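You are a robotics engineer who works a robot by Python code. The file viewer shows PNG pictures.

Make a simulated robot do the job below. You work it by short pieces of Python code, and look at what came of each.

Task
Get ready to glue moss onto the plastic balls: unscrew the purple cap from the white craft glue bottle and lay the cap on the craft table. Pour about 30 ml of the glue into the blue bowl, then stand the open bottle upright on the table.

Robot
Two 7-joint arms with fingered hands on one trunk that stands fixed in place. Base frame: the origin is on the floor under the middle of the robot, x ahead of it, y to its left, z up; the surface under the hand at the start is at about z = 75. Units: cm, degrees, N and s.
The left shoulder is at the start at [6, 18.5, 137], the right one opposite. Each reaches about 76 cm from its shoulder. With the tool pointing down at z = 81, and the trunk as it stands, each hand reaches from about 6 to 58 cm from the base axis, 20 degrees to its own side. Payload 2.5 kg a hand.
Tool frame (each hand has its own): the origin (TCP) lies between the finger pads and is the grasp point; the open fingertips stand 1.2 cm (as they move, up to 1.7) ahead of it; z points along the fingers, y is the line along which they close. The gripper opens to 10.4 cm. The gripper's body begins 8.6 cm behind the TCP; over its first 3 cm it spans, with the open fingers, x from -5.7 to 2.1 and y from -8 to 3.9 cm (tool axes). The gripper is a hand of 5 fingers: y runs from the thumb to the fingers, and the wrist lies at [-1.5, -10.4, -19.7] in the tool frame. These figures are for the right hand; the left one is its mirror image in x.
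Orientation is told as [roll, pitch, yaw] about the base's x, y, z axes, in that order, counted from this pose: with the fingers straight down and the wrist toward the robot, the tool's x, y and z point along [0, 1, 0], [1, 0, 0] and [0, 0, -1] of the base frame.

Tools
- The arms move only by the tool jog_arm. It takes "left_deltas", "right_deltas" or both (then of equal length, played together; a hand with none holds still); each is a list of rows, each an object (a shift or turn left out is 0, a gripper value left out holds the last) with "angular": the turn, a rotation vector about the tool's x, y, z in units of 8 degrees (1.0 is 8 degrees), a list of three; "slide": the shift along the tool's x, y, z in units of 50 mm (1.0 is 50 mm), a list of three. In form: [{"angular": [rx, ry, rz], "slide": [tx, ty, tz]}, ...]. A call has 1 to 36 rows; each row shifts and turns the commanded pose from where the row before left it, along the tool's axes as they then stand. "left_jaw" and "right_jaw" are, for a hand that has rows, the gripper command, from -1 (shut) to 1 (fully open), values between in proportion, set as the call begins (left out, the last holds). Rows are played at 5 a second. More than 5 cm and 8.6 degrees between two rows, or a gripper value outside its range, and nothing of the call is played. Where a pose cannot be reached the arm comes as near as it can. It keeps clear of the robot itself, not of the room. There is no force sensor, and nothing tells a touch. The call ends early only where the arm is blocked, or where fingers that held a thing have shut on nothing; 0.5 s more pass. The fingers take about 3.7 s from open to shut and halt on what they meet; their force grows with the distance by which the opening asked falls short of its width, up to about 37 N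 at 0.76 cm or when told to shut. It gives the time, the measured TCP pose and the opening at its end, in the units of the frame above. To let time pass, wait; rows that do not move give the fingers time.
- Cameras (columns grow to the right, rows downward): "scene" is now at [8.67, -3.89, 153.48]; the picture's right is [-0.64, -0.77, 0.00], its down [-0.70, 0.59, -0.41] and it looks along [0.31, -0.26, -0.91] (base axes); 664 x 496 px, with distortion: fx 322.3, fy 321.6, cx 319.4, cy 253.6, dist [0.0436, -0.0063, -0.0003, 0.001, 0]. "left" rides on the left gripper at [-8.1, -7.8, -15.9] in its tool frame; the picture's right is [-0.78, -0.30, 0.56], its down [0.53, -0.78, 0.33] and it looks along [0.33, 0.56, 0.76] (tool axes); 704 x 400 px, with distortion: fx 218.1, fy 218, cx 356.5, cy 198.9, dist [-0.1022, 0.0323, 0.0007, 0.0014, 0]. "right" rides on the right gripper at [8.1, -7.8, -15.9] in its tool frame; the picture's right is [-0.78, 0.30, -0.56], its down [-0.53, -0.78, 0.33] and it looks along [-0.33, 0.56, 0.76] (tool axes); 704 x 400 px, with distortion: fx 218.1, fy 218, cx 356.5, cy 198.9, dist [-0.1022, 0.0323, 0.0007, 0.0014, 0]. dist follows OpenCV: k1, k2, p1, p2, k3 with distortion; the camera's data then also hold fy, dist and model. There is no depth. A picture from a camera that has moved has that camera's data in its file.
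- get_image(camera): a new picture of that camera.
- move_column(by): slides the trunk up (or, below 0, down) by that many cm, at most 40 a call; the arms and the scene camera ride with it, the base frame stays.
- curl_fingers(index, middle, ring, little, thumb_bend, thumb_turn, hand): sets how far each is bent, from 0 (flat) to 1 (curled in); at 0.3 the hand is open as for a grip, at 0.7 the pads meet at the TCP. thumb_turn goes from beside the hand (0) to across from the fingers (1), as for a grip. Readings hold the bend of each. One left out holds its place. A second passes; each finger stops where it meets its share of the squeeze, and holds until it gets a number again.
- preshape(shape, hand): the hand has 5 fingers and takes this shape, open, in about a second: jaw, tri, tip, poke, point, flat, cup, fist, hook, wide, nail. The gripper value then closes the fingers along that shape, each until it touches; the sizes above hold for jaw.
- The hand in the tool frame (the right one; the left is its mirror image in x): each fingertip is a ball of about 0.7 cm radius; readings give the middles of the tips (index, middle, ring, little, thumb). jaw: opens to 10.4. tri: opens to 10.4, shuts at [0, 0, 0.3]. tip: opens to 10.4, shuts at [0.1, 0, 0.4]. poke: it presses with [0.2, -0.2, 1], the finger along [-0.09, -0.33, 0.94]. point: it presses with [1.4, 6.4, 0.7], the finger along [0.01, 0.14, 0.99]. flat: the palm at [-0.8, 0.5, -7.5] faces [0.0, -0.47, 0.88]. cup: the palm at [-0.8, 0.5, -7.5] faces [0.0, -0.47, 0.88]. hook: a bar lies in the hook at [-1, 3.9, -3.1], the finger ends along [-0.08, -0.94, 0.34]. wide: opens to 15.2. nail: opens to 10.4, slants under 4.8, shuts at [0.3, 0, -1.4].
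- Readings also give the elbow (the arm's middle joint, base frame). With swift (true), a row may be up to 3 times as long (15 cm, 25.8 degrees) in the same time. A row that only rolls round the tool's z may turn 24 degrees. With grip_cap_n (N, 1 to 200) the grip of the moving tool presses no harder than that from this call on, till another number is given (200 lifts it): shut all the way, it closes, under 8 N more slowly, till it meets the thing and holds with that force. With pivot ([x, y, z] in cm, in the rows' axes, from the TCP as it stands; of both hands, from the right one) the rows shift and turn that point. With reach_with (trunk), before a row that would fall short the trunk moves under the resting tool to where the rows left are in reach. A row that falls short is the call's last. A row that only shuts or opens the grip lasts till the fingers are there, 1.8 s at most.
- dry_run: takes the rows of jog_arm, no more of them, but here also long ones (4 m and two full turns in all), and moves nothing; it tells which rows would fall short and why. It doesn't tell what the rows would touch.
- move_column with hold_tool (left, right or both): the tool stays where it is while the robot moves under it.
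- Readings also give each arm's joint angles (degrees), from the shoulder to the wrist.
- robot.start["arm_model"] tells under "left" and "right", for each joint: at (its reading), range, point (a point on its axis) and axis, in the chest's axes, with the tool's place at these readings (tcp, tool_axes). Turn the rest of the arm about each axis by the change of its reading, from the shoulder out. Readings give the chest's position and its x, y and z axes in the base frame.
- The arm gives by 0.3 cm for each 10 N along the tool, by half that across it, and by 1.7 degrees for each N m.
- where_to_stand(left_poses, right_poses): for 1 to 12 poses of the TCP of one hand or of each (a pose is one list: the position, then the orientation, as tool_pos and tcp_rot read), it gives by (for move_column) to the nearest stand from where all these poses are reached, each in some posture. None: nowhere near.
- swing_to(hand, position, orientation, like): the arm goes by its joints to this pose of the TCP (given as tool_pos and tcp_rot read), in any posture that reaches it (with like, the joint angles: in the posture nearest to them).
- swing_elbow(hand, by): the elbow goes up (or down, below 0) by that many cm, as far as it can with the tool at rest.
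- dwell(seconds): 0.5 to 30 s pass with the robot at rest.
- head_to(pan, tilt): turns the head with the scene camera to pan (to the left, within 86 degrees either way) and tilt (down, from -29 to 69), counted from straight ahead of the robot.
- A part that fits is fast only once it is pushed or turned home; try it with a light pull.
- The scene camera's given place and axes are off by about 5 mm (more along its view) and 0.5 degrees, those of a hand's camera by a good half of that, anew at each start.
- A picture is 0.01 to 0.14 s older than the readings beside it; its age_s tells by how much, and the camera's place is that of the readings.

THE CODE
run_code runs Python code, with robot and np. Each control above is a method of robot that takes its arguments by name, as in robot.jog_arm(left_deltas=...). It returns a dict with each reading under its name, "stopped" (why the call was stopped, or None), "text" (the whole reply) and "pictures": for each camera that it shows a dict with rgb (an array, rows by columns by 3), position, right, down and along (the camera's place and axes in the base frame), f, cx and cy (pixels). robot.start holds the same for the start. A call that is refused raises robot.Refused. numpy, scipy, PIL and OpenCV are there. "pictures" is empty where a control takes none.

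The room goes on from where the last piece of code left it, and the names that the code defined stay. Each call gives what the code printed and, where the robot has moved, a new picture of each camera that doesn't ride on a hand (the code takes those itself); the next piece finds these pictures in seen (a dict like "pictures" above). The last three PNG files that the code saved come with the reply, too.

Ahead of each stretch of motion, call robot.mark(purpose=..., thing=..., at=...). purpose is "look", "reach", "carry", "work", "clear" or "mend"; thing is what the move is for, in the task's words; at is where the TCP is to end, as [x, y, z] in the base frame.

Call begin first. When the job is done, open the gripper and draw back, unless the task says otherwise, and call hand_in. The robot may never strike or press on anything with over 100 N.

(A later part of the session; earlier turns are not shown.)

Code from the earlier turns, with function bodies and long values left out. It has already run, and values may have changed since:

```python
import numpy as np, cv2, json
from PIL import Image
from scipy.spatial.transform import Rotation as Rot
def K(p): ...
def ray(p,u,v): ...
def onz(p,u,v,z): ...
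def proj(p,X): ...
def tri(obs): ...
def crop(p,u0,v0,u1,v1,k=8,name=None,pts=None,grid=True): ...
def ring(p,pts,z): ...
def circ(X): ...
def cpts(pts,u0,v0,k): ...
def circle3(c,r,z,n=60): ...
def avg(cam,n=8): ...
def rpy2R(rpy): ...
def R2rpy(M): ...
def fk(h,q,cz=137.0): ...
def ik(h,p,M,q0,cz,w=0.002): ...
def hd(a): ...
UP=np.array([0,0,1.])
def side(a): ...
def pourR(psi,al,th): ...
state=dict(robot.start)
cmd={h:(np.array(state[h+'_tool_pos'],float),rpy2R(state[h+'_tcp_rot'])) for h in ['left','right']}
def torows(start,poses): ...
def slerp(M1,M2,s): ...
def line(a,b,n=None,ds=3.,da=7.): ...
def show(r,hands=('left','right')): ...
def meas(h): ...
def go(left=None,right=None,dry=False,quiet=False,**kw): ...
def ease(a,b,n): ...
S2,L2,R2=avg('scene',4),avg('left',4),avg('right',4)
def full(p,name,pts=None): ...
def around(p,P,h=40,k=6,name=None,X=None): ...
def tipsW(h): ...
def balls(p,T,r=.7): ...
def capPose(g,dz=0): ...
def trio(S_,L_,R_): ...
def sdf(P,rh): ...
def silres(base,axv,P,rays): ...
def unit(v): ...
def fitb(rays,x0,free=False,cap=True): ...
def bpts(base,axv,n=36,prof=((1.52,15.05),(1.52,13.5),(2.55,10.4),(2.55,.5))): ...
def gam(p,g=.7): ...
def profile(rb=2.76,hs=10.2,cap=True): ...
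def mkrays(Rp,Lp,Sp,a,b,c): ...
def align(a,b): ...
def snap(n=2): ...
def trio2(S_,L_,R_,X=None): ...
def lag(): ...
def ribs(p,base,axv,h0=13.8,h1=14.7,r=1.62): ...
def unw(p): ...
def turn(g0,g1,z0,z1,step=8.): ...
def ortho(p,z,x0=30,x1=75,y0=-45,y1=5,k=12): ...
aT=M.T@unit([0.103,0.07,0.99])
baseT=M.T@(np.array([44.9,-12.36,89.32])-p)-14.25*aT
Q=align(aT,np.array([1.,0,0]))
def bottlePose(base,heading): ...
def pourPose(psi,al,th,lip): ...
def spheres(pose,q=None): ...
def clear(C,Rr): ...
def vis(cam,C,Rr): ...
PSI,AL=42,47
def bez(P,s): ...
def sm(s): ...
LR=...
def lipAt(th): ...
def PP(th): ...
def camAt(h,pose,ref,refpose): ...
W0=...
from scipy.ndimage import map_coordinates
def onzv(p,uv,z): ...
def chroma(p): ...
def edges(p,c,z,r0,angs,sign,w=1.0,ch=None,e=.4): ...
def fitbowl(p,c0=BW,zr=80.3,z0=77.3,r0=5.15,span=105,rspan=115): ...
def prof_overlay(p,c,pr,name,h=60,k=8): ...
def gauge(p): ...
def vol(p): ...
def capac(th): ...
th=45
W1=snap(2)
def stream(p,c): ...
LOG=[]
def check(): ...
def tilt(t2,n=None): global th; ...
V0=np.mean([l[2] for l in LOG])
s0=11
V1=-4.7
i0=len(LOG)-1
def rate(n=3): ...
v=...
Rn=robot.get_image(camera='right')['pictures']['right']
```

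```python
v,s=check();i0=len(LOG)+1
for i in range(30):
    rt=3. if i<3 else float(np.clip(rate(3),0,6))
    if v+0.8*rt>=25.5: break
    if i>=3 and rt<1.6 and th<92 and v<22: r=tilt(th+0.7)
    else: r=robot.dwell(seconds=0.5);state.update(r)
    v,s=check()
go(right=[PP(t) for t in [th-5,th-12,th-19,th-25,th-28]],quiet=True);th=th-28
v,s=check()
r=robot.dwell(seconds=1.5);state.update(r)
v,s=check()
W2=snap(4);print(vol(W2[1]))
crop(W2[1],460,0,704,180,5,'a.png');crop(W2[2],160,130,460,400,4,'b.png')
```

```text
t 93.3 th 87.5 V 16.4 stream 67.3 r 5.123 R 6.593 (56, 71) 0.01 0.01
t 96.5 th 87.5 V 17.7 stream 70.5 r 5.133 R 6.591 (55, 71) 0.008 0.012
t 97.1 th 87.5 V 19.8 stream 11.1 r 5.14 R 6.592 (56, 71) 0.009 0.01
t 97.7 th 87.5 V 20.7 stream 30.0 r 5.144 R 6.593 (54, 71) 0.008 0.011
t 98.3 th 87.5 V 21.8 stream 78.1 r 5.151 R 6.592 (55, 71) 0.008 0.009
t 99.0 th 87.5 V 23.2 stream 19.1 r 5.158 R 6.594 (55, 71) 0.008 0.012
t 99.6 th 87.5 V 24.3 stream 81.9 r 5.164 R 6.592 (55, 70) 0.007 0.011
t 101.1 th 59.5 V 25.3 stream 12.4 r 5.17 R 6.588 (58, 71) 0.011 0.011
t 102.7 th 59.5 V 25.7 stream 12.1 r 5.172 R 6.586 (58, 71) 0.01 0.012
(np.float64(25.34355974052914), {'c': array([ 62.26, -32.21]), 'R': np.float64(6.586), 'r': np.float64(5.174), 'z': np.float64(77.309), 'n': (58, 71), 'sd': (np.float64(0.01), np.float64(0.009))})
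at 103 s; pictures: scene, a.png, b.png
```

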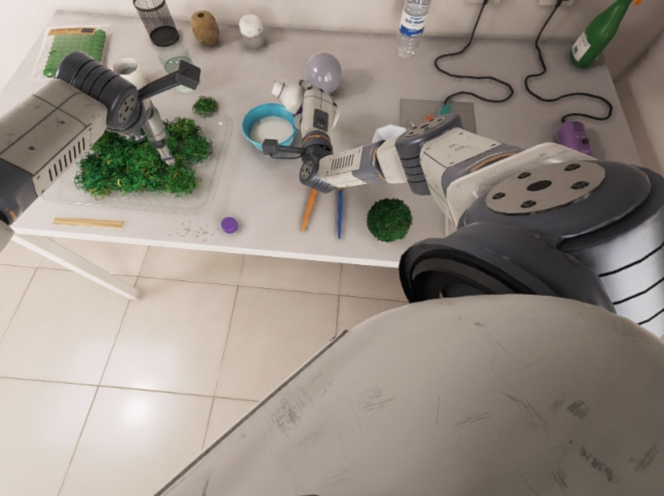

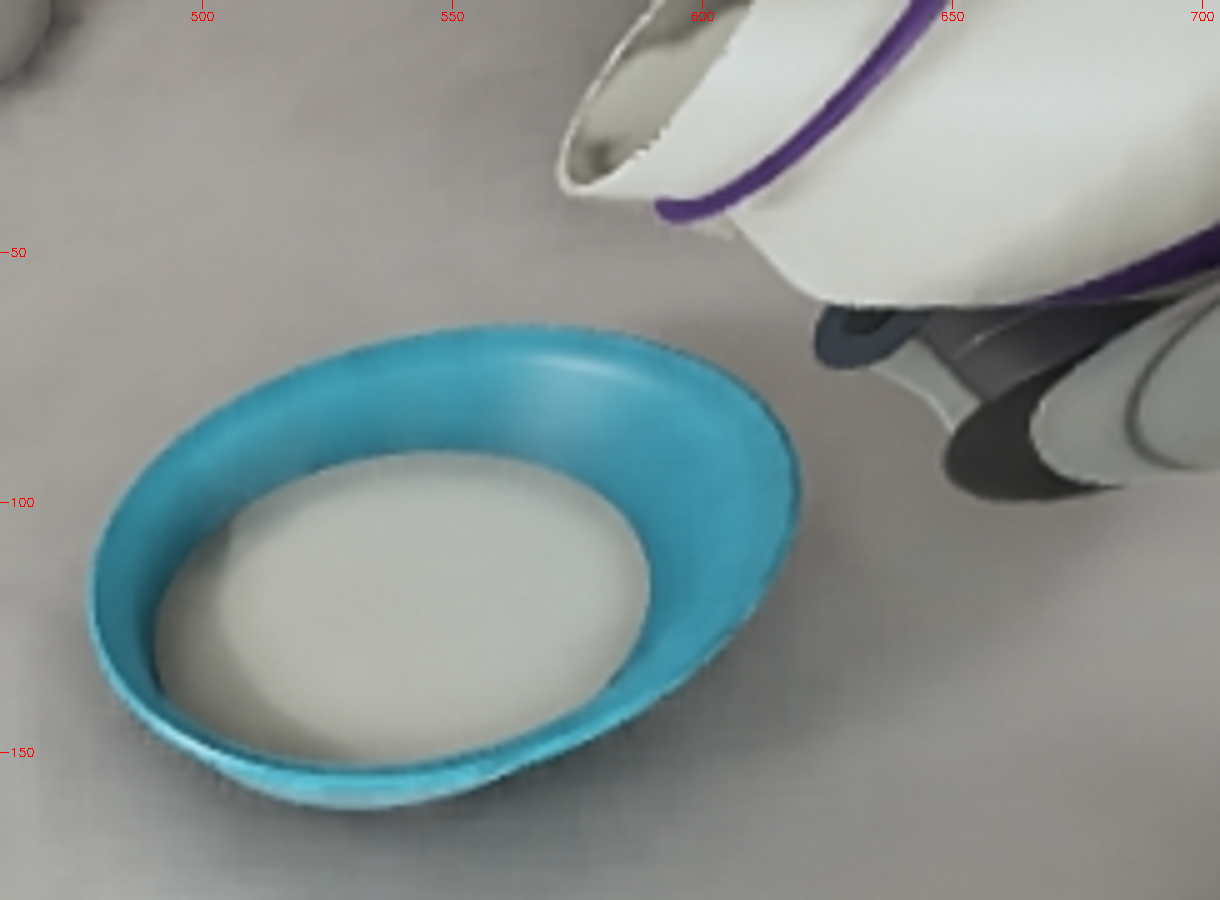

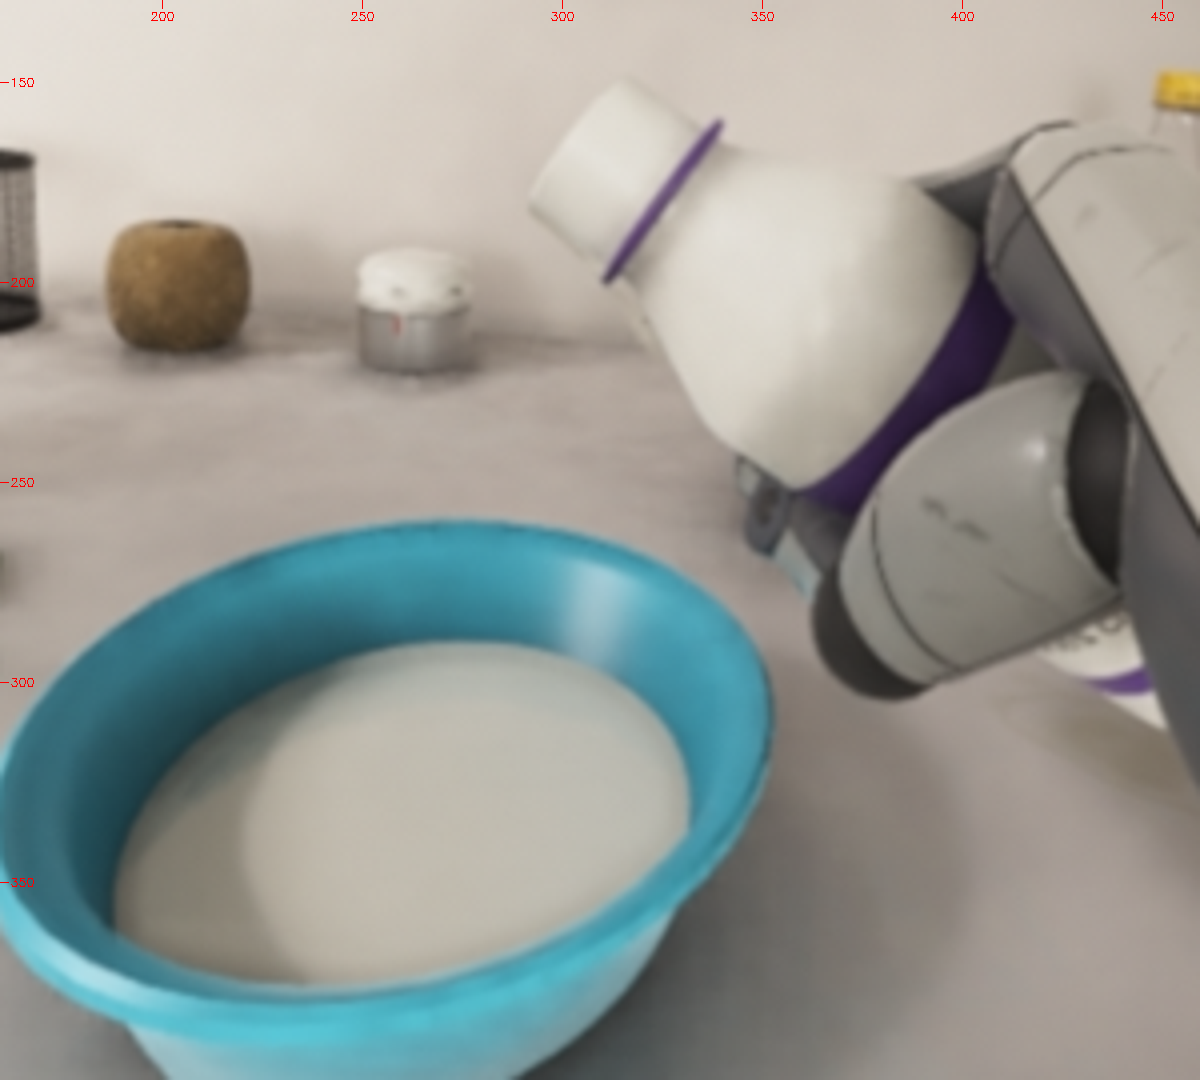

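```python
E0=np.array([28.67,-23.45]);EN=np.array([.723,-.691])
print('cap now',tri([(W0[0],228,222.5),(W0[1],491.3,326.8)]))
DEST=np.array([43.5,-14.9]);HD=22
hover=bottlePose(np.r_[DEST,77.0],HD)
pth=[PP(t) for t in [55,49,42,35]]
a=pth[-1];b0=a[0]+a[1]@baseT;N=17
for i in range(1,N+1):
    s=i/N;s=s*(1.5-.5*s*s) if True else s
    tl=35*max(0,1-i/7.)**1.4;hh_=PSI-AL+(HD-(PSI-AL))*sm(i/N)
    M=Rot.from_rotvec(np.cross(UP,hd(PSI))*np.radians(tl)).as_matrix()@side(hh_)@Q
    pth.append((bez([b0,b0+[-1,2,4],np.r_[DEST+[1,-2],86],np.r_[DEST,77.0]],sm(i/N))-M@baseT,M))
q=np.array(state['right_joint angles']);prev=cmd['right']
a=cmd['left'];LC=a[0]+(np.array([[0,0,0],[0,-4,-5],[0,4,-4],[3,2,-5],[-9,-8.8,-17.2],[1.5,-10.4,-19.7]])@a[1].T)
for b in pth+[bottlePose(np.r_[DEST,75.0],HD)]:
    q,e=ik('right',*b,q,121);C,Rr=spheres(b,q)
    print(q.round(),round(e,2),clear(C,Rr),'LR',(np.linalg.norm(C[:,None]-LC,axis=2)-Rr[:,None]-LR).min().round(1),'step',np.linalg.norm(b[0]-prev[0]).round(1),np.degrees(Rot.from_matrix(b[1].T@prev[1]).magnitude()).round(1),'wrist n',((C[17,:2]-E0)@EN).round(1));prev=b
for c,r_ in zip(C[:20],Rr): 
    if c[2]-r_<77: print(c,'bottom',round(c[2]-r_,1),'n',round((c[:2]-E0)@EN,1),r_)
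go(right=pth+[bottlePose(np.r_[DEST,75.0],HD),bottlePose(np.r_[DEST,79]-10*hd(HD),HD)],dry=True)
```

```text
cap now (array([ 47.73, -10.8 ,  76.46]), [0.023062035856453004, 0.023062035856458177])
[ 43.  37. -87.  50. 137.  66.  -6.] 0.0 {'lilac': 3.6, 'goblet': 7.9, 'moss': 7.1, 'rim': 2.5, 'table': 5.3} LR 12.7 step 0.8 4.5 wrist n 11.7
[ 43.  36. -86.  50. 136.  67.  -0.] 0.0 {'lilac': 3.7, 'goblet': 8.2, 'moss': 7.4, 'rim': 3.2, 'table': 5.5} LR 11.8 step 1.1 6.0 wrist n 11.7
[ 42.  36. -85.  51. 135.  68.   6.] 0.0 {'lilac': 3.8, 'goblet': 8.1, 'moss': 7.5, 'rim': 3.4, 'table': 5.8} LR 11.1 step 1.2 7.0 wrist n 11.7
[ 42.  37. -84.  52. 134.  70.  12.] 0.0 {'lilac': 4.0, 'goblet': 8.3, 'moss': 7.7, 'rim': 3.3, 'table': 6.3} LR 10.5 step 1.3 7.0 wrist n 11.7
[ 41.  38. -83.  54. 133.  71.  18.] 0.0 {'lilac': 4.3, 'goblet': 7.9, 'moss': 7.4, 'rim': 3.6, 'table': 6.7} LR 10.5 step 1.2 6.8 wrist n 11.5
[ 40.  40. -82.  58. 132.  72.  23.] 0.0 {'lilac': 4.9, 'goblet': 7.6, 'moss': 7.2, 'rim': 3.9, 'table': 7.2} LR 10.8 step 1.3 6.4 wrist n 11.1
[ 39.  42. -81.  62. 131.  74.  28.] 0.0 {'lilac': 5.8, 'goblet': 7.5, 'moss': 7.0, 'rim': 4.2, 'table': 7.6} LR 11.1 step 1.3 6.0 wrist n 10.4
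[ 38.  44. -80.  66. 130.  76.  32.] 0.0 {'lilac': 7.1, 'goblet': 7.7, 'moss': 6.8, 'rim': 4.5, 'table': 7.8} LR 11.6 step 1.5 5.5 wrist n 9.3
[ 37.  45. -80.  71. 128.  79.  35.] 0.0 {'lilac': 8.8, 'goblet': 8.2, 'moss': 6.8, 'rim': 4.7, 'table': 8.0} LR 12.0 step 1.9 5.0 wrist n 7.8
[ 35.  45. -80.  75. 127.  81.  37.] 0.0 {'lilac': 11.0, 'goblet': 9.2, 'moss': 6.8, 'rim': 5.0, 'table': 7.9} LR 12.4 step 2.3 4.2 wrist n 6.0
[ 34.  44. -81.  78. 125.  84.  37.] 0.0 {'lilac': 13.5, 'goblet': 10.3, 'moss': 7.1, 'rim': 5.5, 'table': 7.8} LR 12.8 step 2.7 3.1 wrist n 3.8
[ 33.  43. -82.  81. 123.  86.  36.] 0.0 {'lilac': 16.3, 'goblet': 11.9, 'moss': 7.8, 'rim': 6.3, 'table': 7.6} LR 12.2 step 3.1 2.1 wrist n 1.4
[ 32.  41. -83.  83. 122.  89.  34.] 0.0 {'lilac': 19.2, 'goblet': 13.8, 'moss': 8.3, 'rim': 7.4, 'table': 7.1} LR 10.3 step 3.2 2.1 wrist n -1.1
[ 31.  38. -84.  83. 120.  90.  33.] 0.0 {'lilac': 22.0, 'goblet': 15.7, 'moss': 8.6, 'rim': 8.4, 'table': 6.4} LR 9.0 step 3.2 2.1 wrist n -3.4
[ 30.  35. -86.  82. 118.  91.  33.] 0.0 {'lilac': 24.6, 'goblet': 17.7, 'moss': 8.9, 'rim': 9.2, 'table': 5.5} LR 8.6 step 3.0 2.0 wrist n -5.5
[ 30.  32. -87.  80. 116.  92.  33.] 0.0 {'lilac': 26.6, 'goblet': 19.4, 'moss': 9.3, 'rim': 10.2, 'table': 4.5} LR 9.0 step 2.6 1.9 wrist n -7.3
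[ 29.  30. -88.  77. 115.  92.  34.] 0.0 {'lilac': 28.3, 'goblet': 19.9, 'moss': 9.5, 'rim': 11.2, 'table': 3.3} LR 9.8 step 2.2 1.8 wrist n -8.6
[ 28.  27. -89.  74. 113.  92.  36.] 0.0 {'lilac': 29.4, 'goblet': 20.2, 'moss': 9.5, 'rim': 12.0, 'table': 2.1} LR 9.7 step 1.8 1.6 wrist n -9.5
[ 27.  25. -90.  71. 112.  91.  38.] 0.0 {'lilac': 30.2, 'goblet': 20.6, 'moss': 9.5, 'rim': 12.5, 'table': 1.0} LR 9.8 step 1.4 1.3 wrist n -10.0
[ 27.  24. -91.  67. 112.  91.  40.] 0.0 {'lilac': 30.7, 'goblet': 20.9, 'moss': 9.6, 'rim': 12.9, 'table': 0.1} LR 10.0 step 1.1 1.0 wrist n -10.3
[ 27.  23. -91.  65. 111.  90.  42.] 0.0 {'lilac': 30.9, 'goblet': 21.1, 'moss': 9.6, 'rim': 13.1, 'table': -0.6} LR 10.2 step 0.7 0.7 wrist n -10.4
[ 26.  19. -92.  56. 111.  89.  47.] 0.0 {'lilac': 31.0, 'goblet': 22.1, 'moss': 9.9, 'rim': 13.1, 'table': -2.6} LR 11.1 step 2.0 0.0 wrist n -10.4
[ 41.86 -18.17  78.27] bottom 76.5 n 5.9 1.8
[ 37.03 -15.74  78.22] bottom 75.6 n 0.7 2.6
[ 31.56 -12.43  78.5 ] bottom 74.5 n -5.5 4.0
[ 26.22 -11.    77.41] bottom 72.4 n -10.4 5.0
every row is in reach
right fingertips at the last pose, as now bent (base frame): [[38.7, -17.9, 88.4], [36.9, -16.7, 86.0], [37.0, -16.8, 84.5], [39.4, -20.1, 83.1], [37.6, -16.2, 87.6]]
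at 103 s; pictures: scene
```

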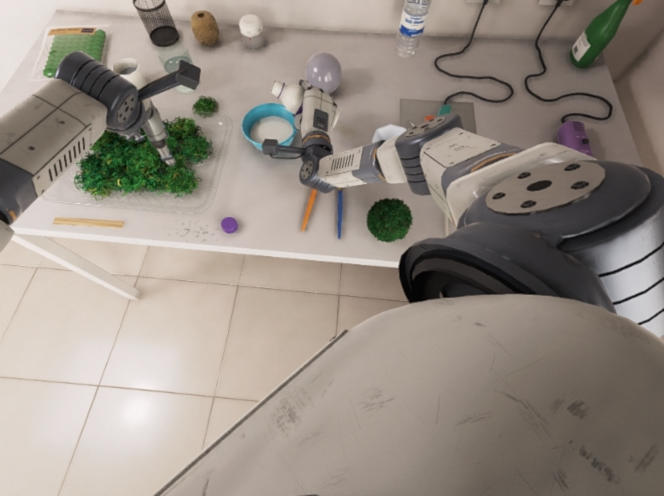

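```python
down=bottlePose(np.r_[DEST,74.9],HD)
robot.mark(purpose='carry',thing='open glue bottle',at=down[0].tolist())
go(right=pth);lag()
F0=snap(3)
p,M=meas('right');bb=p+M@baseT;print(bb,M@aT)
X=bpts(bb,M@aT,prof=((1.45,14.8),(1.65,13.05),(2.76,10.2),(2.76,.5)))
around(F0[0],bb+7*UP,55,8,'a.png',X);crop(F0[1],440,240,704,400,5,'b.png',proj(F0[1],X));crop(F0[2],200,110,520,380,3,'c.png',proj(F0[2],X))
```

```text
t 107.4 stopped None chest [0.04, 0.08, 121.05]
left [59.01, -8.51, 91.43] [-0.1, -0.3, -12.0] w 4.66 q [78.9, -4.0, -94.1, 48.8, 54.2, -54.4, 53.7] el [32.37, 14.55, 115.52] 
   tips [[-0.89, 3.01, 0.35], [0.87, 3.05, 0.41], [2.52, -0.61, -5.5], [3.62, -0.71, -6.18], [-0.03, -3.22, 0.3]] [0.52, 0.52, 0.95, 0.96, 0.53, 1.0] | cmd [59.  -8.5 91.5] [  0.   0. -12.]
right [47.9, -12.89, 85.2] [97.9, -7.6, -68.4] w 0.69 q [26.1, 22.7, -90.2, 65.6, 110.7, 89.5, 41.0] el [17.34, -26.84, 98.06] 
   tips [[1.02, 1.39, -0.08], [-1.09, -0.73, -1.71], [-2.53, -0.64, -1.85], [-4.52, 2.99, -1.06], [0.51, -0.66, -0.58]] [0.7, 0.79, 0.79, 0.53, 0.58, 0.99] | cmd [ 47.72 -13.01  85.08] [ 98.3   -7.61 -68.55]
   left dp [ 0.01 -0.01 -0.07] drot [-0.16 -0.27 -0.  ] [[-0.89, 3.01, 0.35], [0.87, 3.05, 0.41], [-0.03, -3.22, 0.3]] [0.52, 0.52, 0.95, 0.96, 0.53, 1.0]
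   right dp [0.18 0.12 0.12] drot [-0.13  0.37  0.1 ] [[1.02, 1.39, -0.08], [-1.09, -0.73, -1.71], [-2.53, -0.64, -1.85], [-4.52, 2.99, -1.06], [0.51, -0.66, -0.58]] [0.7, 0.79, 0.79, 0.53, 0.58, 0.99]
[ 43.63 -14.81  77.16] [0.01 0.   1.  ]
at 108 s; pictures: scene, a.png, b.png, c.png
```

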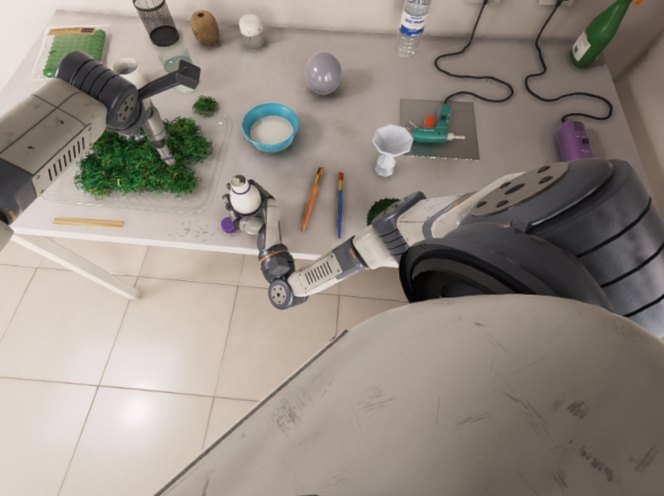

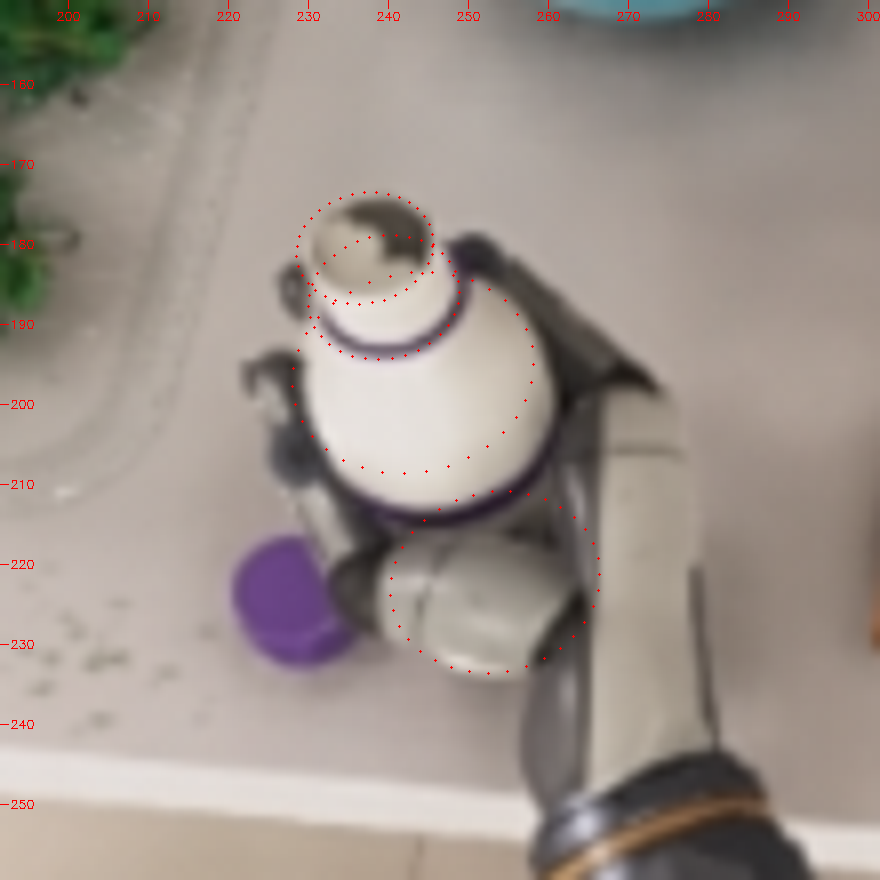

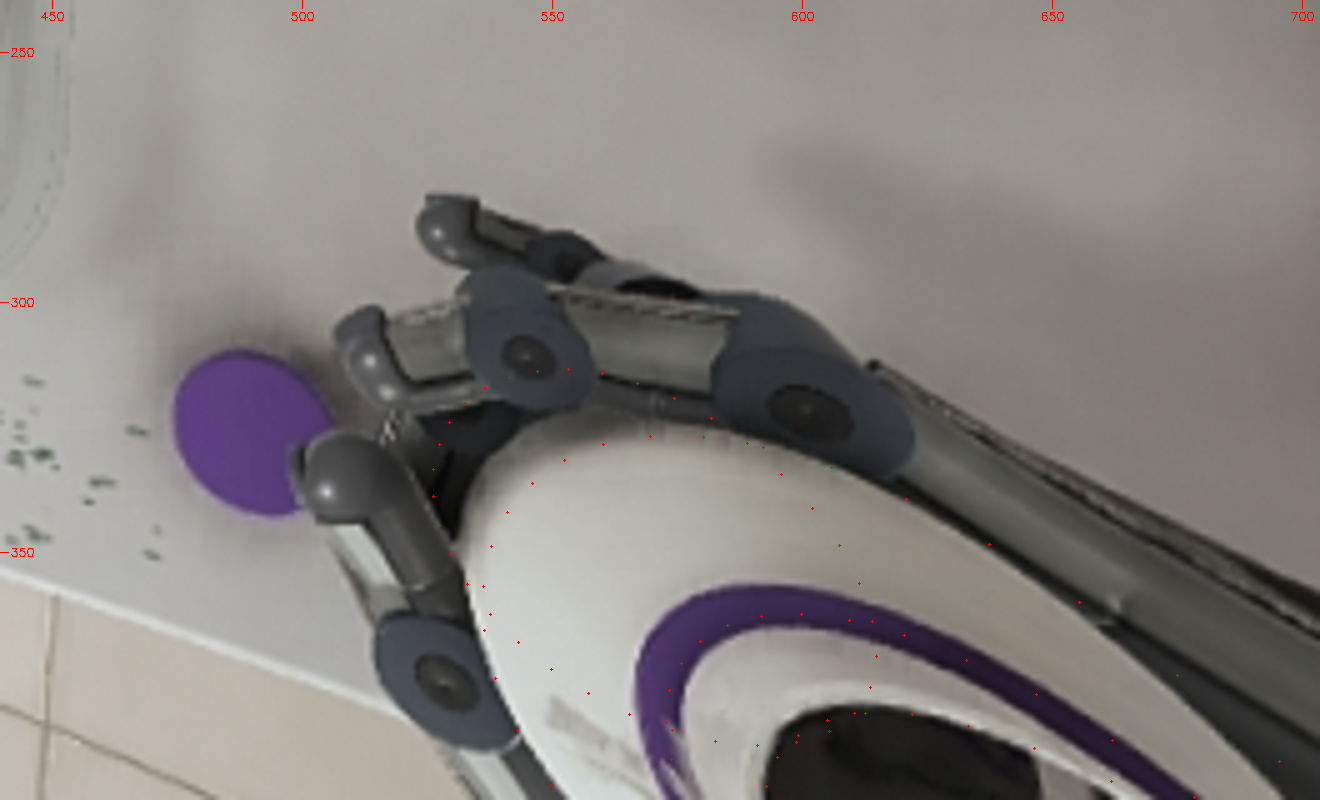

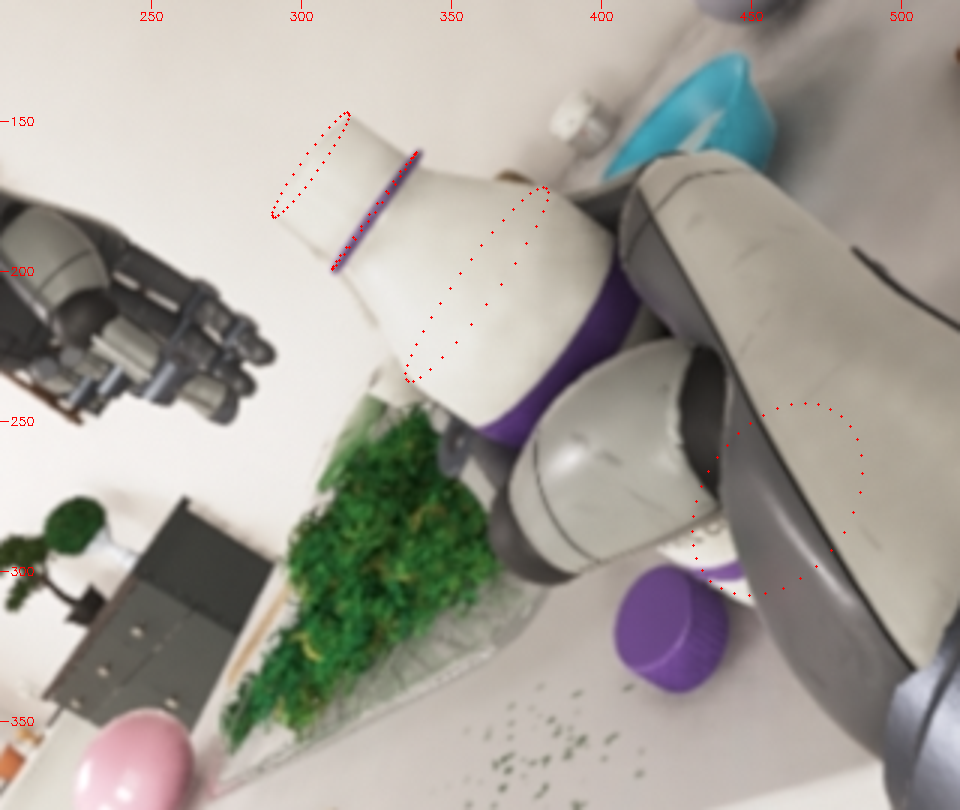

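```python
down=bottlePose(np.r_[DEST,74.78],HD)
go(right=ease(cmd['right'],down,5),quiet=True);lag()
away=bottlePose(np.r_[DEST,83]-12*hd(HD),HD)
robot.mark(purpose='clear',thing='open glue bottle',at=away[0].tolist())
r=robot.curl_fingers(index=.33,middle=.33,ring=.33,little=.33,thumb_bend=.33,hand='right');state.update(r);lag()
F1=snap(3)
bb=np.array([43.63,-14.81,75]);X=bpts(bb,UP,prof=((1.45,14.8),(1.65,13.05),(2.76,10.2),(2.76,.5)))
around(F1[0],bb+7*UP,55,8,'a.png',X);crop(F1[1],440,240,704,400,5,'b.png',proj(F1[1],X));crop(F1[2],200,110,520,380,3,'c.png',proj(F1[2],X))
```

```text
left dp [ 0.02  0.   -0.07] drot [-0.16 -0.27 -0.  ] [[-0.89, 3.01, 0.35], [0.87, 3.05, 0.41], [-0.03, -3.22, 0.3]] [0.52, 0.52, 0.95, 0.96, 0.53, 1.0]
   right dp [0.07 0.13 0.1 ] drot [0.07 0.13 0.14] [[1.02, 1.39, -0.08], [-1.09, -0.73, -1.71], [-2.53, -0.64, -1.85], [-4.52, 2.99, -1.06], [0.51, -0.66, -0.58]] [0.7, 0.79, 0.79, 0.53, 0.58, 0.99]
   left dp [ 0.01  0.   -0.07] drot [-0.16 -0.27 -0.  ] [[-0.89, 3.01, 0.35], [0.87, 3.05, 0.41], [-0.03, -3.22, 0.3]] [0.52, 0.52, 0.95, 0.96, 0.53, 1.0]
   right dp [0.11 0.18 0.32] drot [-0.13  0.37  0.  ] [[0.63, 3.76, 0.54], [-1.14, 5.18, 0.46], [-2.69, 5.0, 0.1], [-4.25, 5.21, -1.63], [-1.2, -5.41, 0.23]] [0.46, 0.35, 0.37, 0.35, 0.33, 1.0]
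at 110 s; pictures: scene, a.png, b.png, c.png
```

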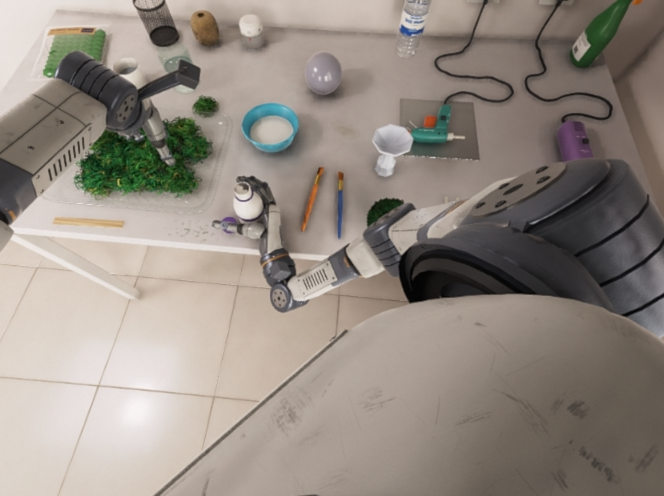

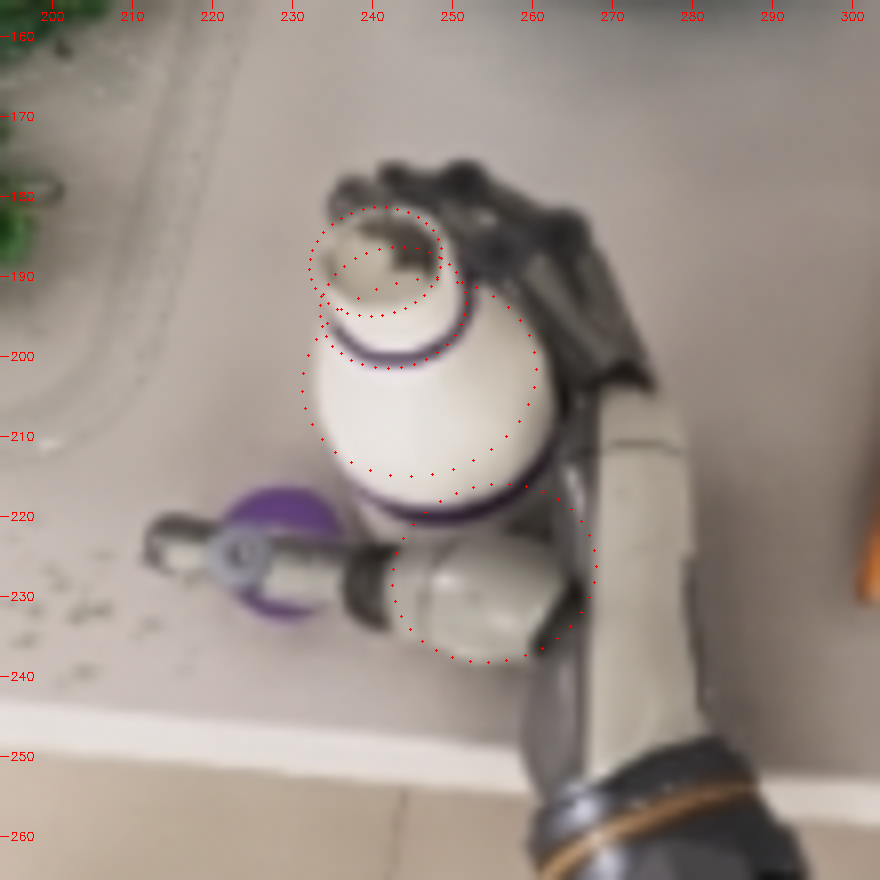

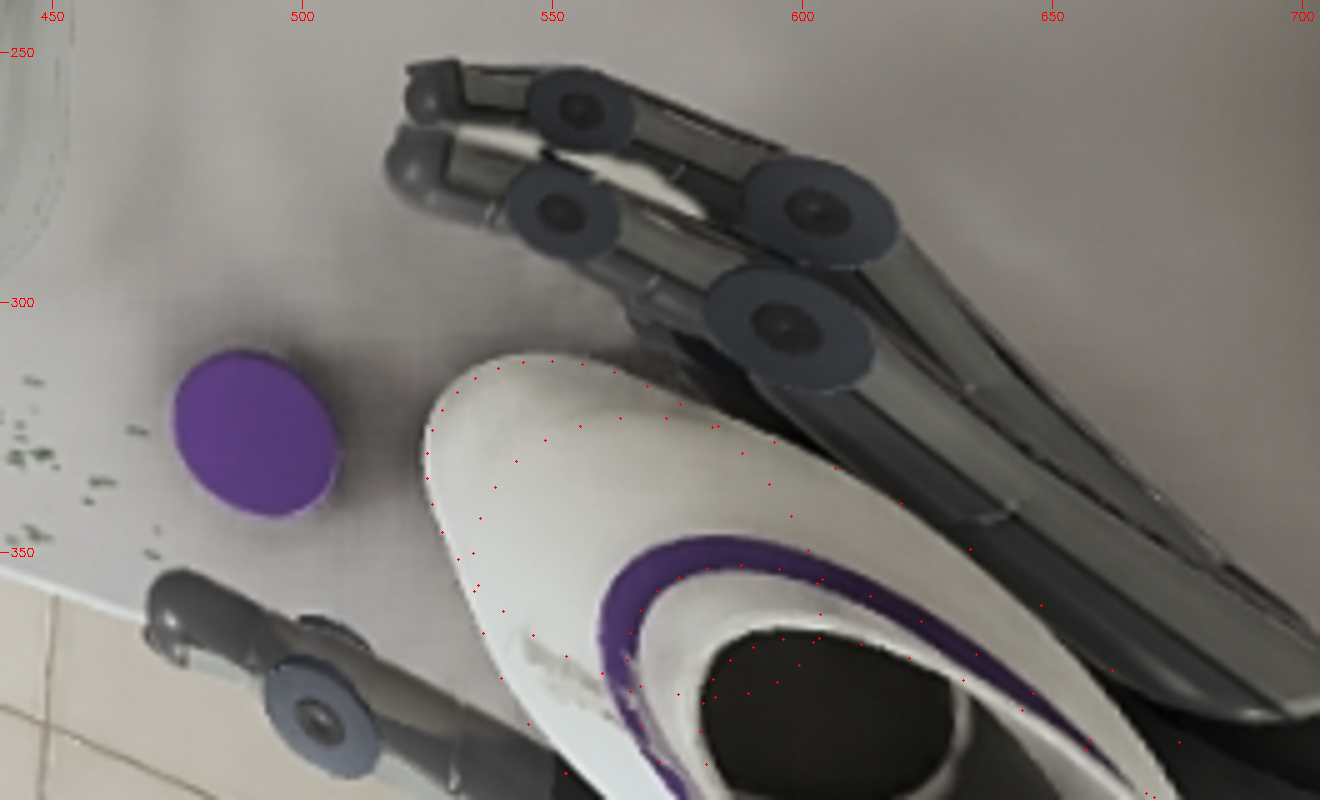

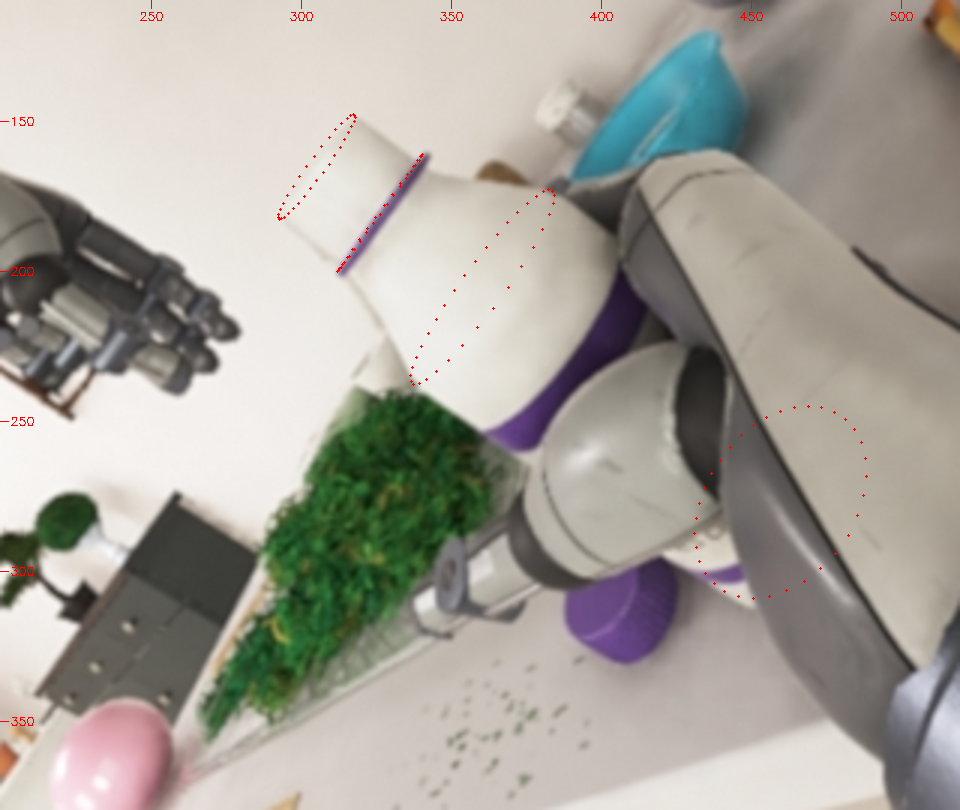

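```python
p0,M=cmd['right'];p1=away[0]
pth=[(bez([p0,p0-4*hd(HD)+UP*1.2,p0-10*hd(HD)+UP*3,p1],sm(s)),M) for s in np.arange(1,12)/11]
if go(right=pth,dry=True):
    go(right=pth,right_jaw=1)
    F2=snap(5)
    print(vol(F2[1]),'scene gauge',gauge(W0[0]),gauge(F2[0]))
    Image.fromarray(np.vstack([crop(S2,130,20,500,270,3),crop(F2[0],130,20,500,270,3)])).save('a.png')
    full(F2[1],'b.png');full(F2[2],'c.png',proj(F2[2],X))
```

```text
every row is in reach
right fingertips at the last pose, as now bent (base frame): [[38.6, -21.2, 92.5], [39.2, -22.4, 91.0], [39.1, -22.6, 89.2], [37.8, -23.2, 87.5], [35.1, -12.4, 89.4]]
t 113.1 stopped None chest [0.07, -0.07, 121.12]
left [59.02, -8.48, 91.45] [-0.1, -0.3, -11.9] w 4.66 q [78.8, -4.0, -94.1, 48.7, 54.2, -54.3, 53.7] el [32.45, 14.75, 115.98] 
   tips [[-0.89, 3.01, 0.35], [0.87, 3.05, 0.41], [2.52, -0.61, -5.5], [3.62, -0.71, -6.18], [-0.03, -3.22, 0.3]] [0.52, 0.52, 0.95, 0.96, 0.53, 1.0] | cmd [59.  -8.5 91.5] [  0.   0. -12.]
right [36.53, -17.4, 91.26] [97.8, -7.6, -68.5] w 10.32 q [12.8, 44.6, -88.1, 101.7, 99.7, 99.5, 29.2] el [10.69, -35.89, 100.95] 
   tips [[0.62, 5.56, 0.43], [-1.06, 5.88, 0.37], [-2.81, 5.94, 0.04], [-4.27, 5.69, -1.9], [0.05, -5.97, 0.2]] [0.31, 0.3, 0.3, 0.3, 0.3, 0.97] | cmd [ 36.6  -17.5   91.08] [ 98.3   -7.61 -68.55]
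(np.float64(32.63086979335176), {'c': array([ 62.26, -32.21]), 'R': np.float64(6.591), 'r': np.float64(5.2), 'z': np.float64(77.395), 'n': (58, 71), 'sd': (np.float64(0.008), np.float64(0.007))}) scene gauge {'c': array([ 61.63, -32.76]), 'R': np.float64(6.633), 'r': np.float64(5.188), 'z': np.float64(76.985), 'n': (58, 71), 'sd': (np.float64(0.025), np.float64(0.041))} {'c': array([ 61.62, -32.76]), 'R': np.float64(6.638), 'r': np.float64(5.276), 'z': np.float64(77.401), 'n': (58, 71), 'sd': (np.float64(0.03), np.float64(0.03))}
at 113 s; pictures: scene, a.png, b.png, c.png
```

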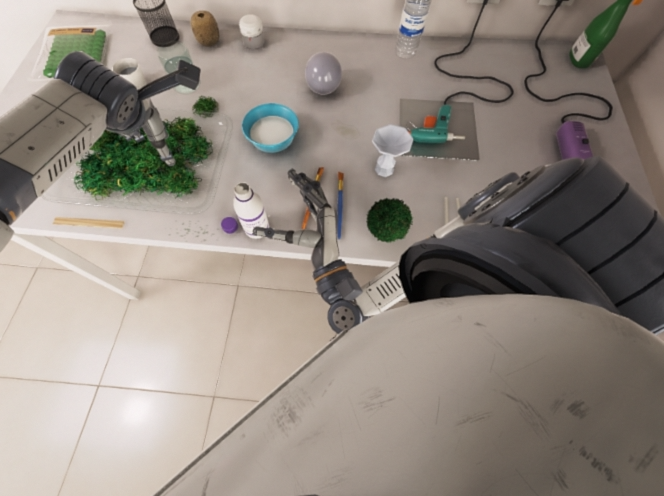

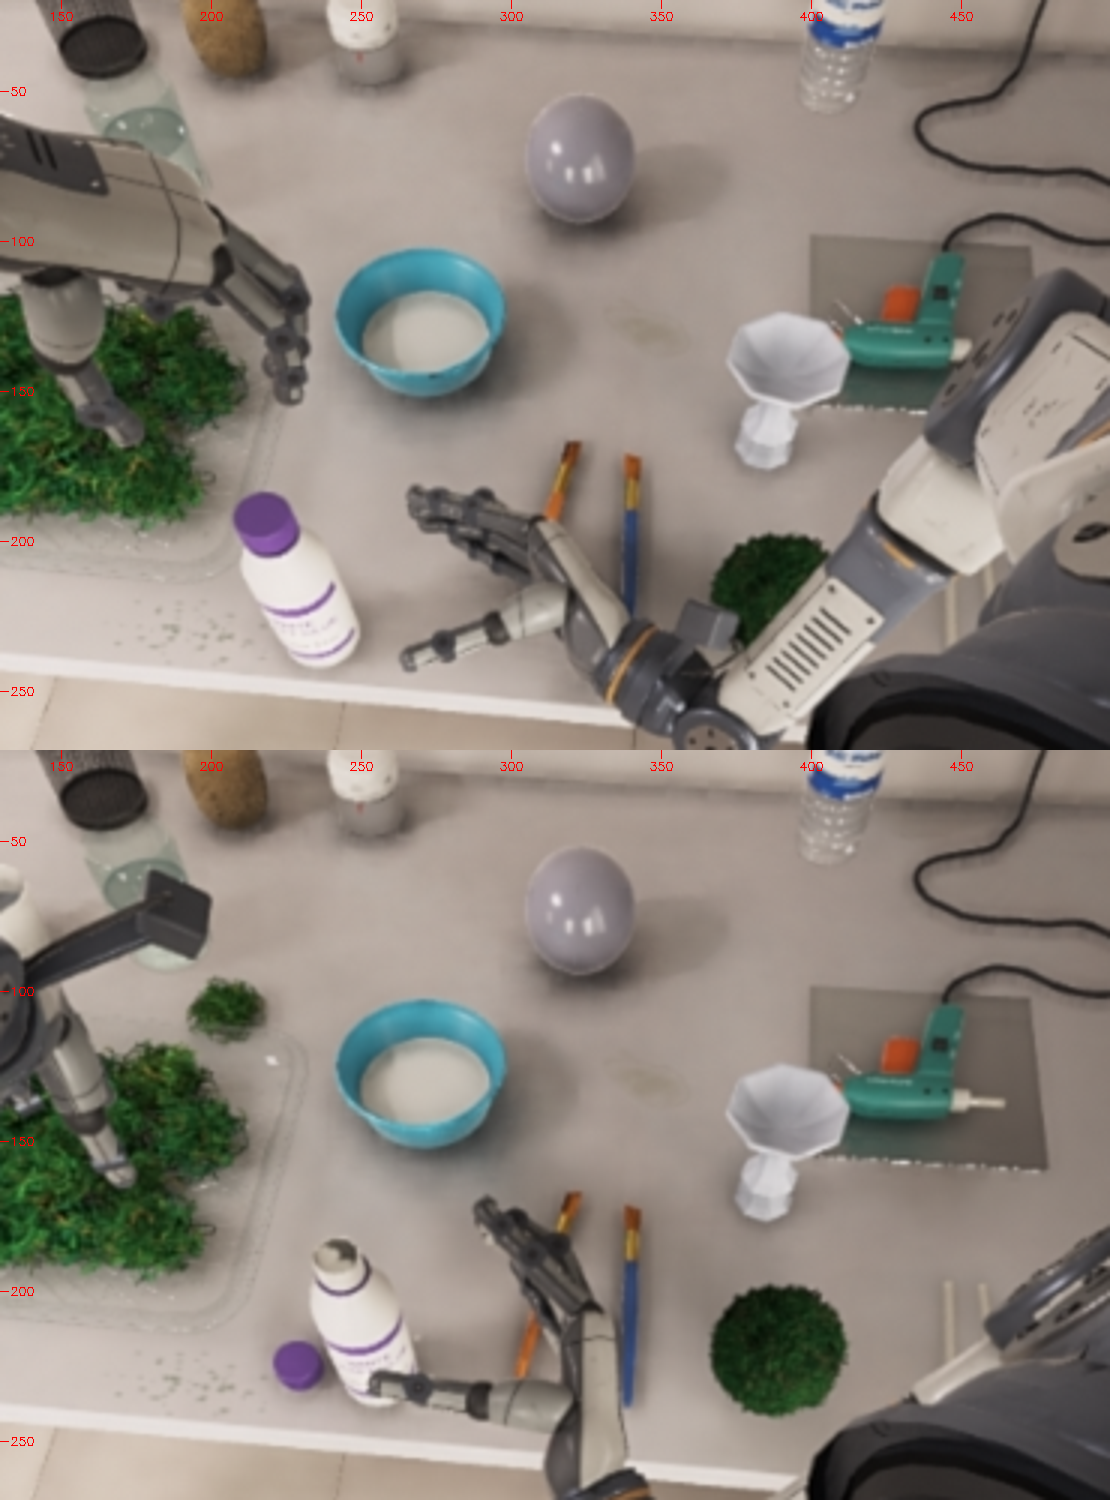

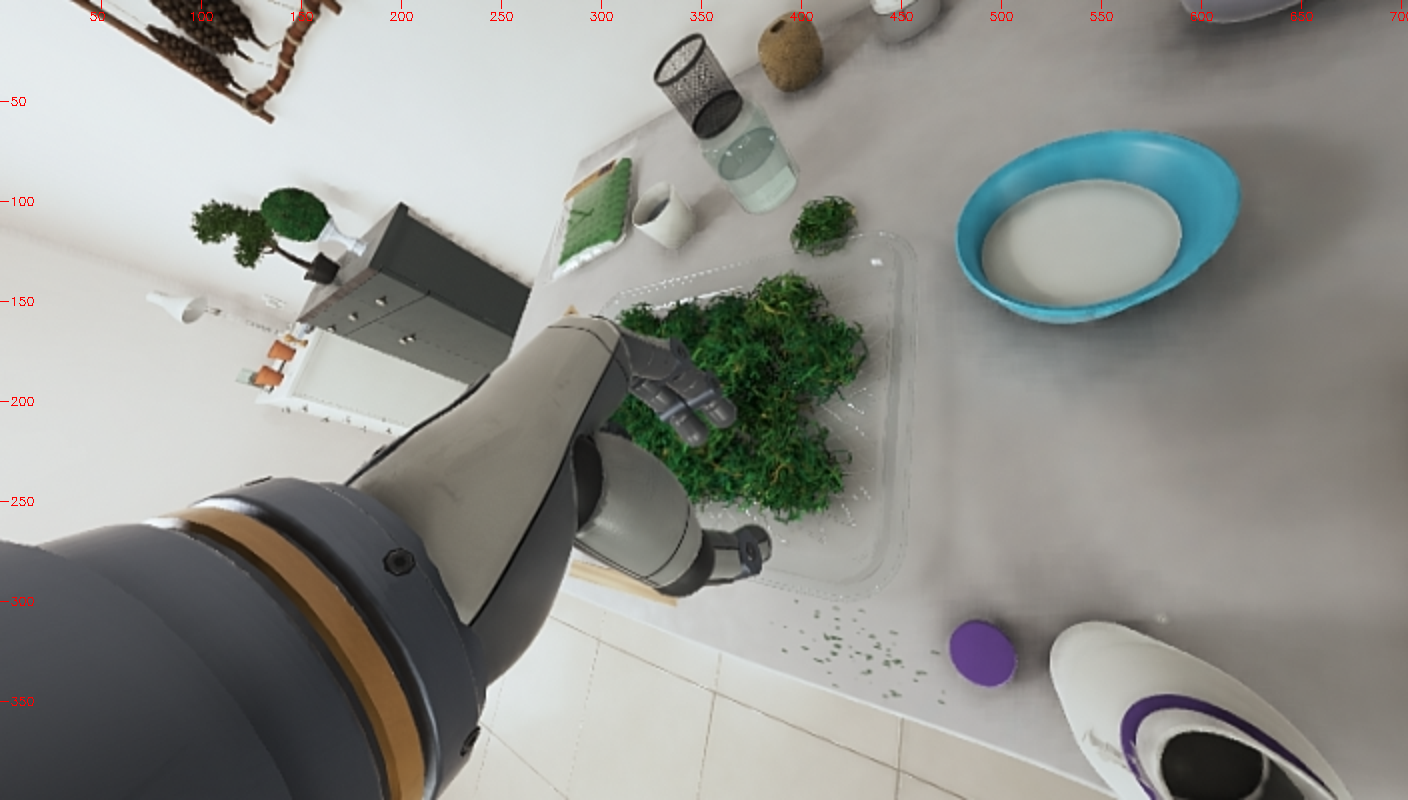

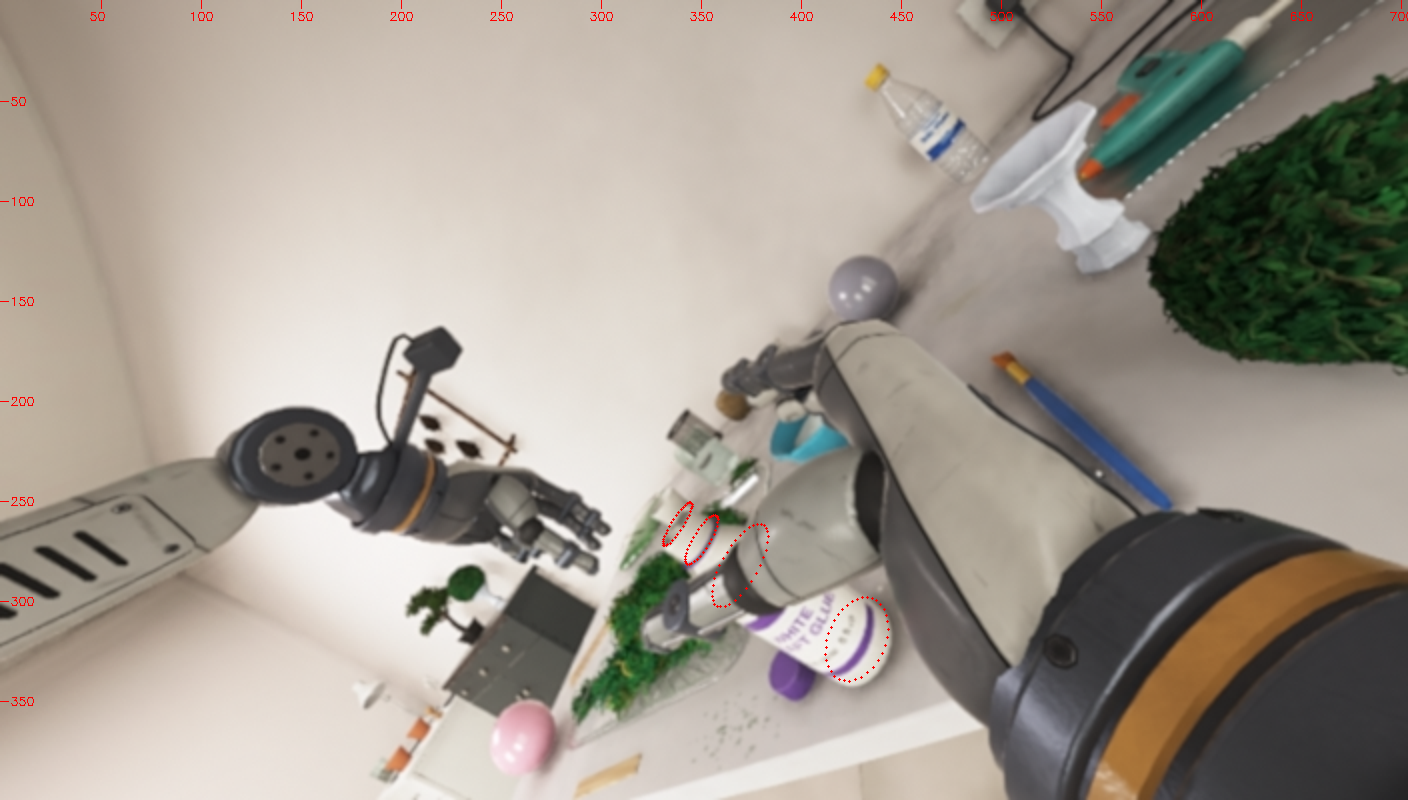

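Request:
hand_in()

```text
Handed in.
```

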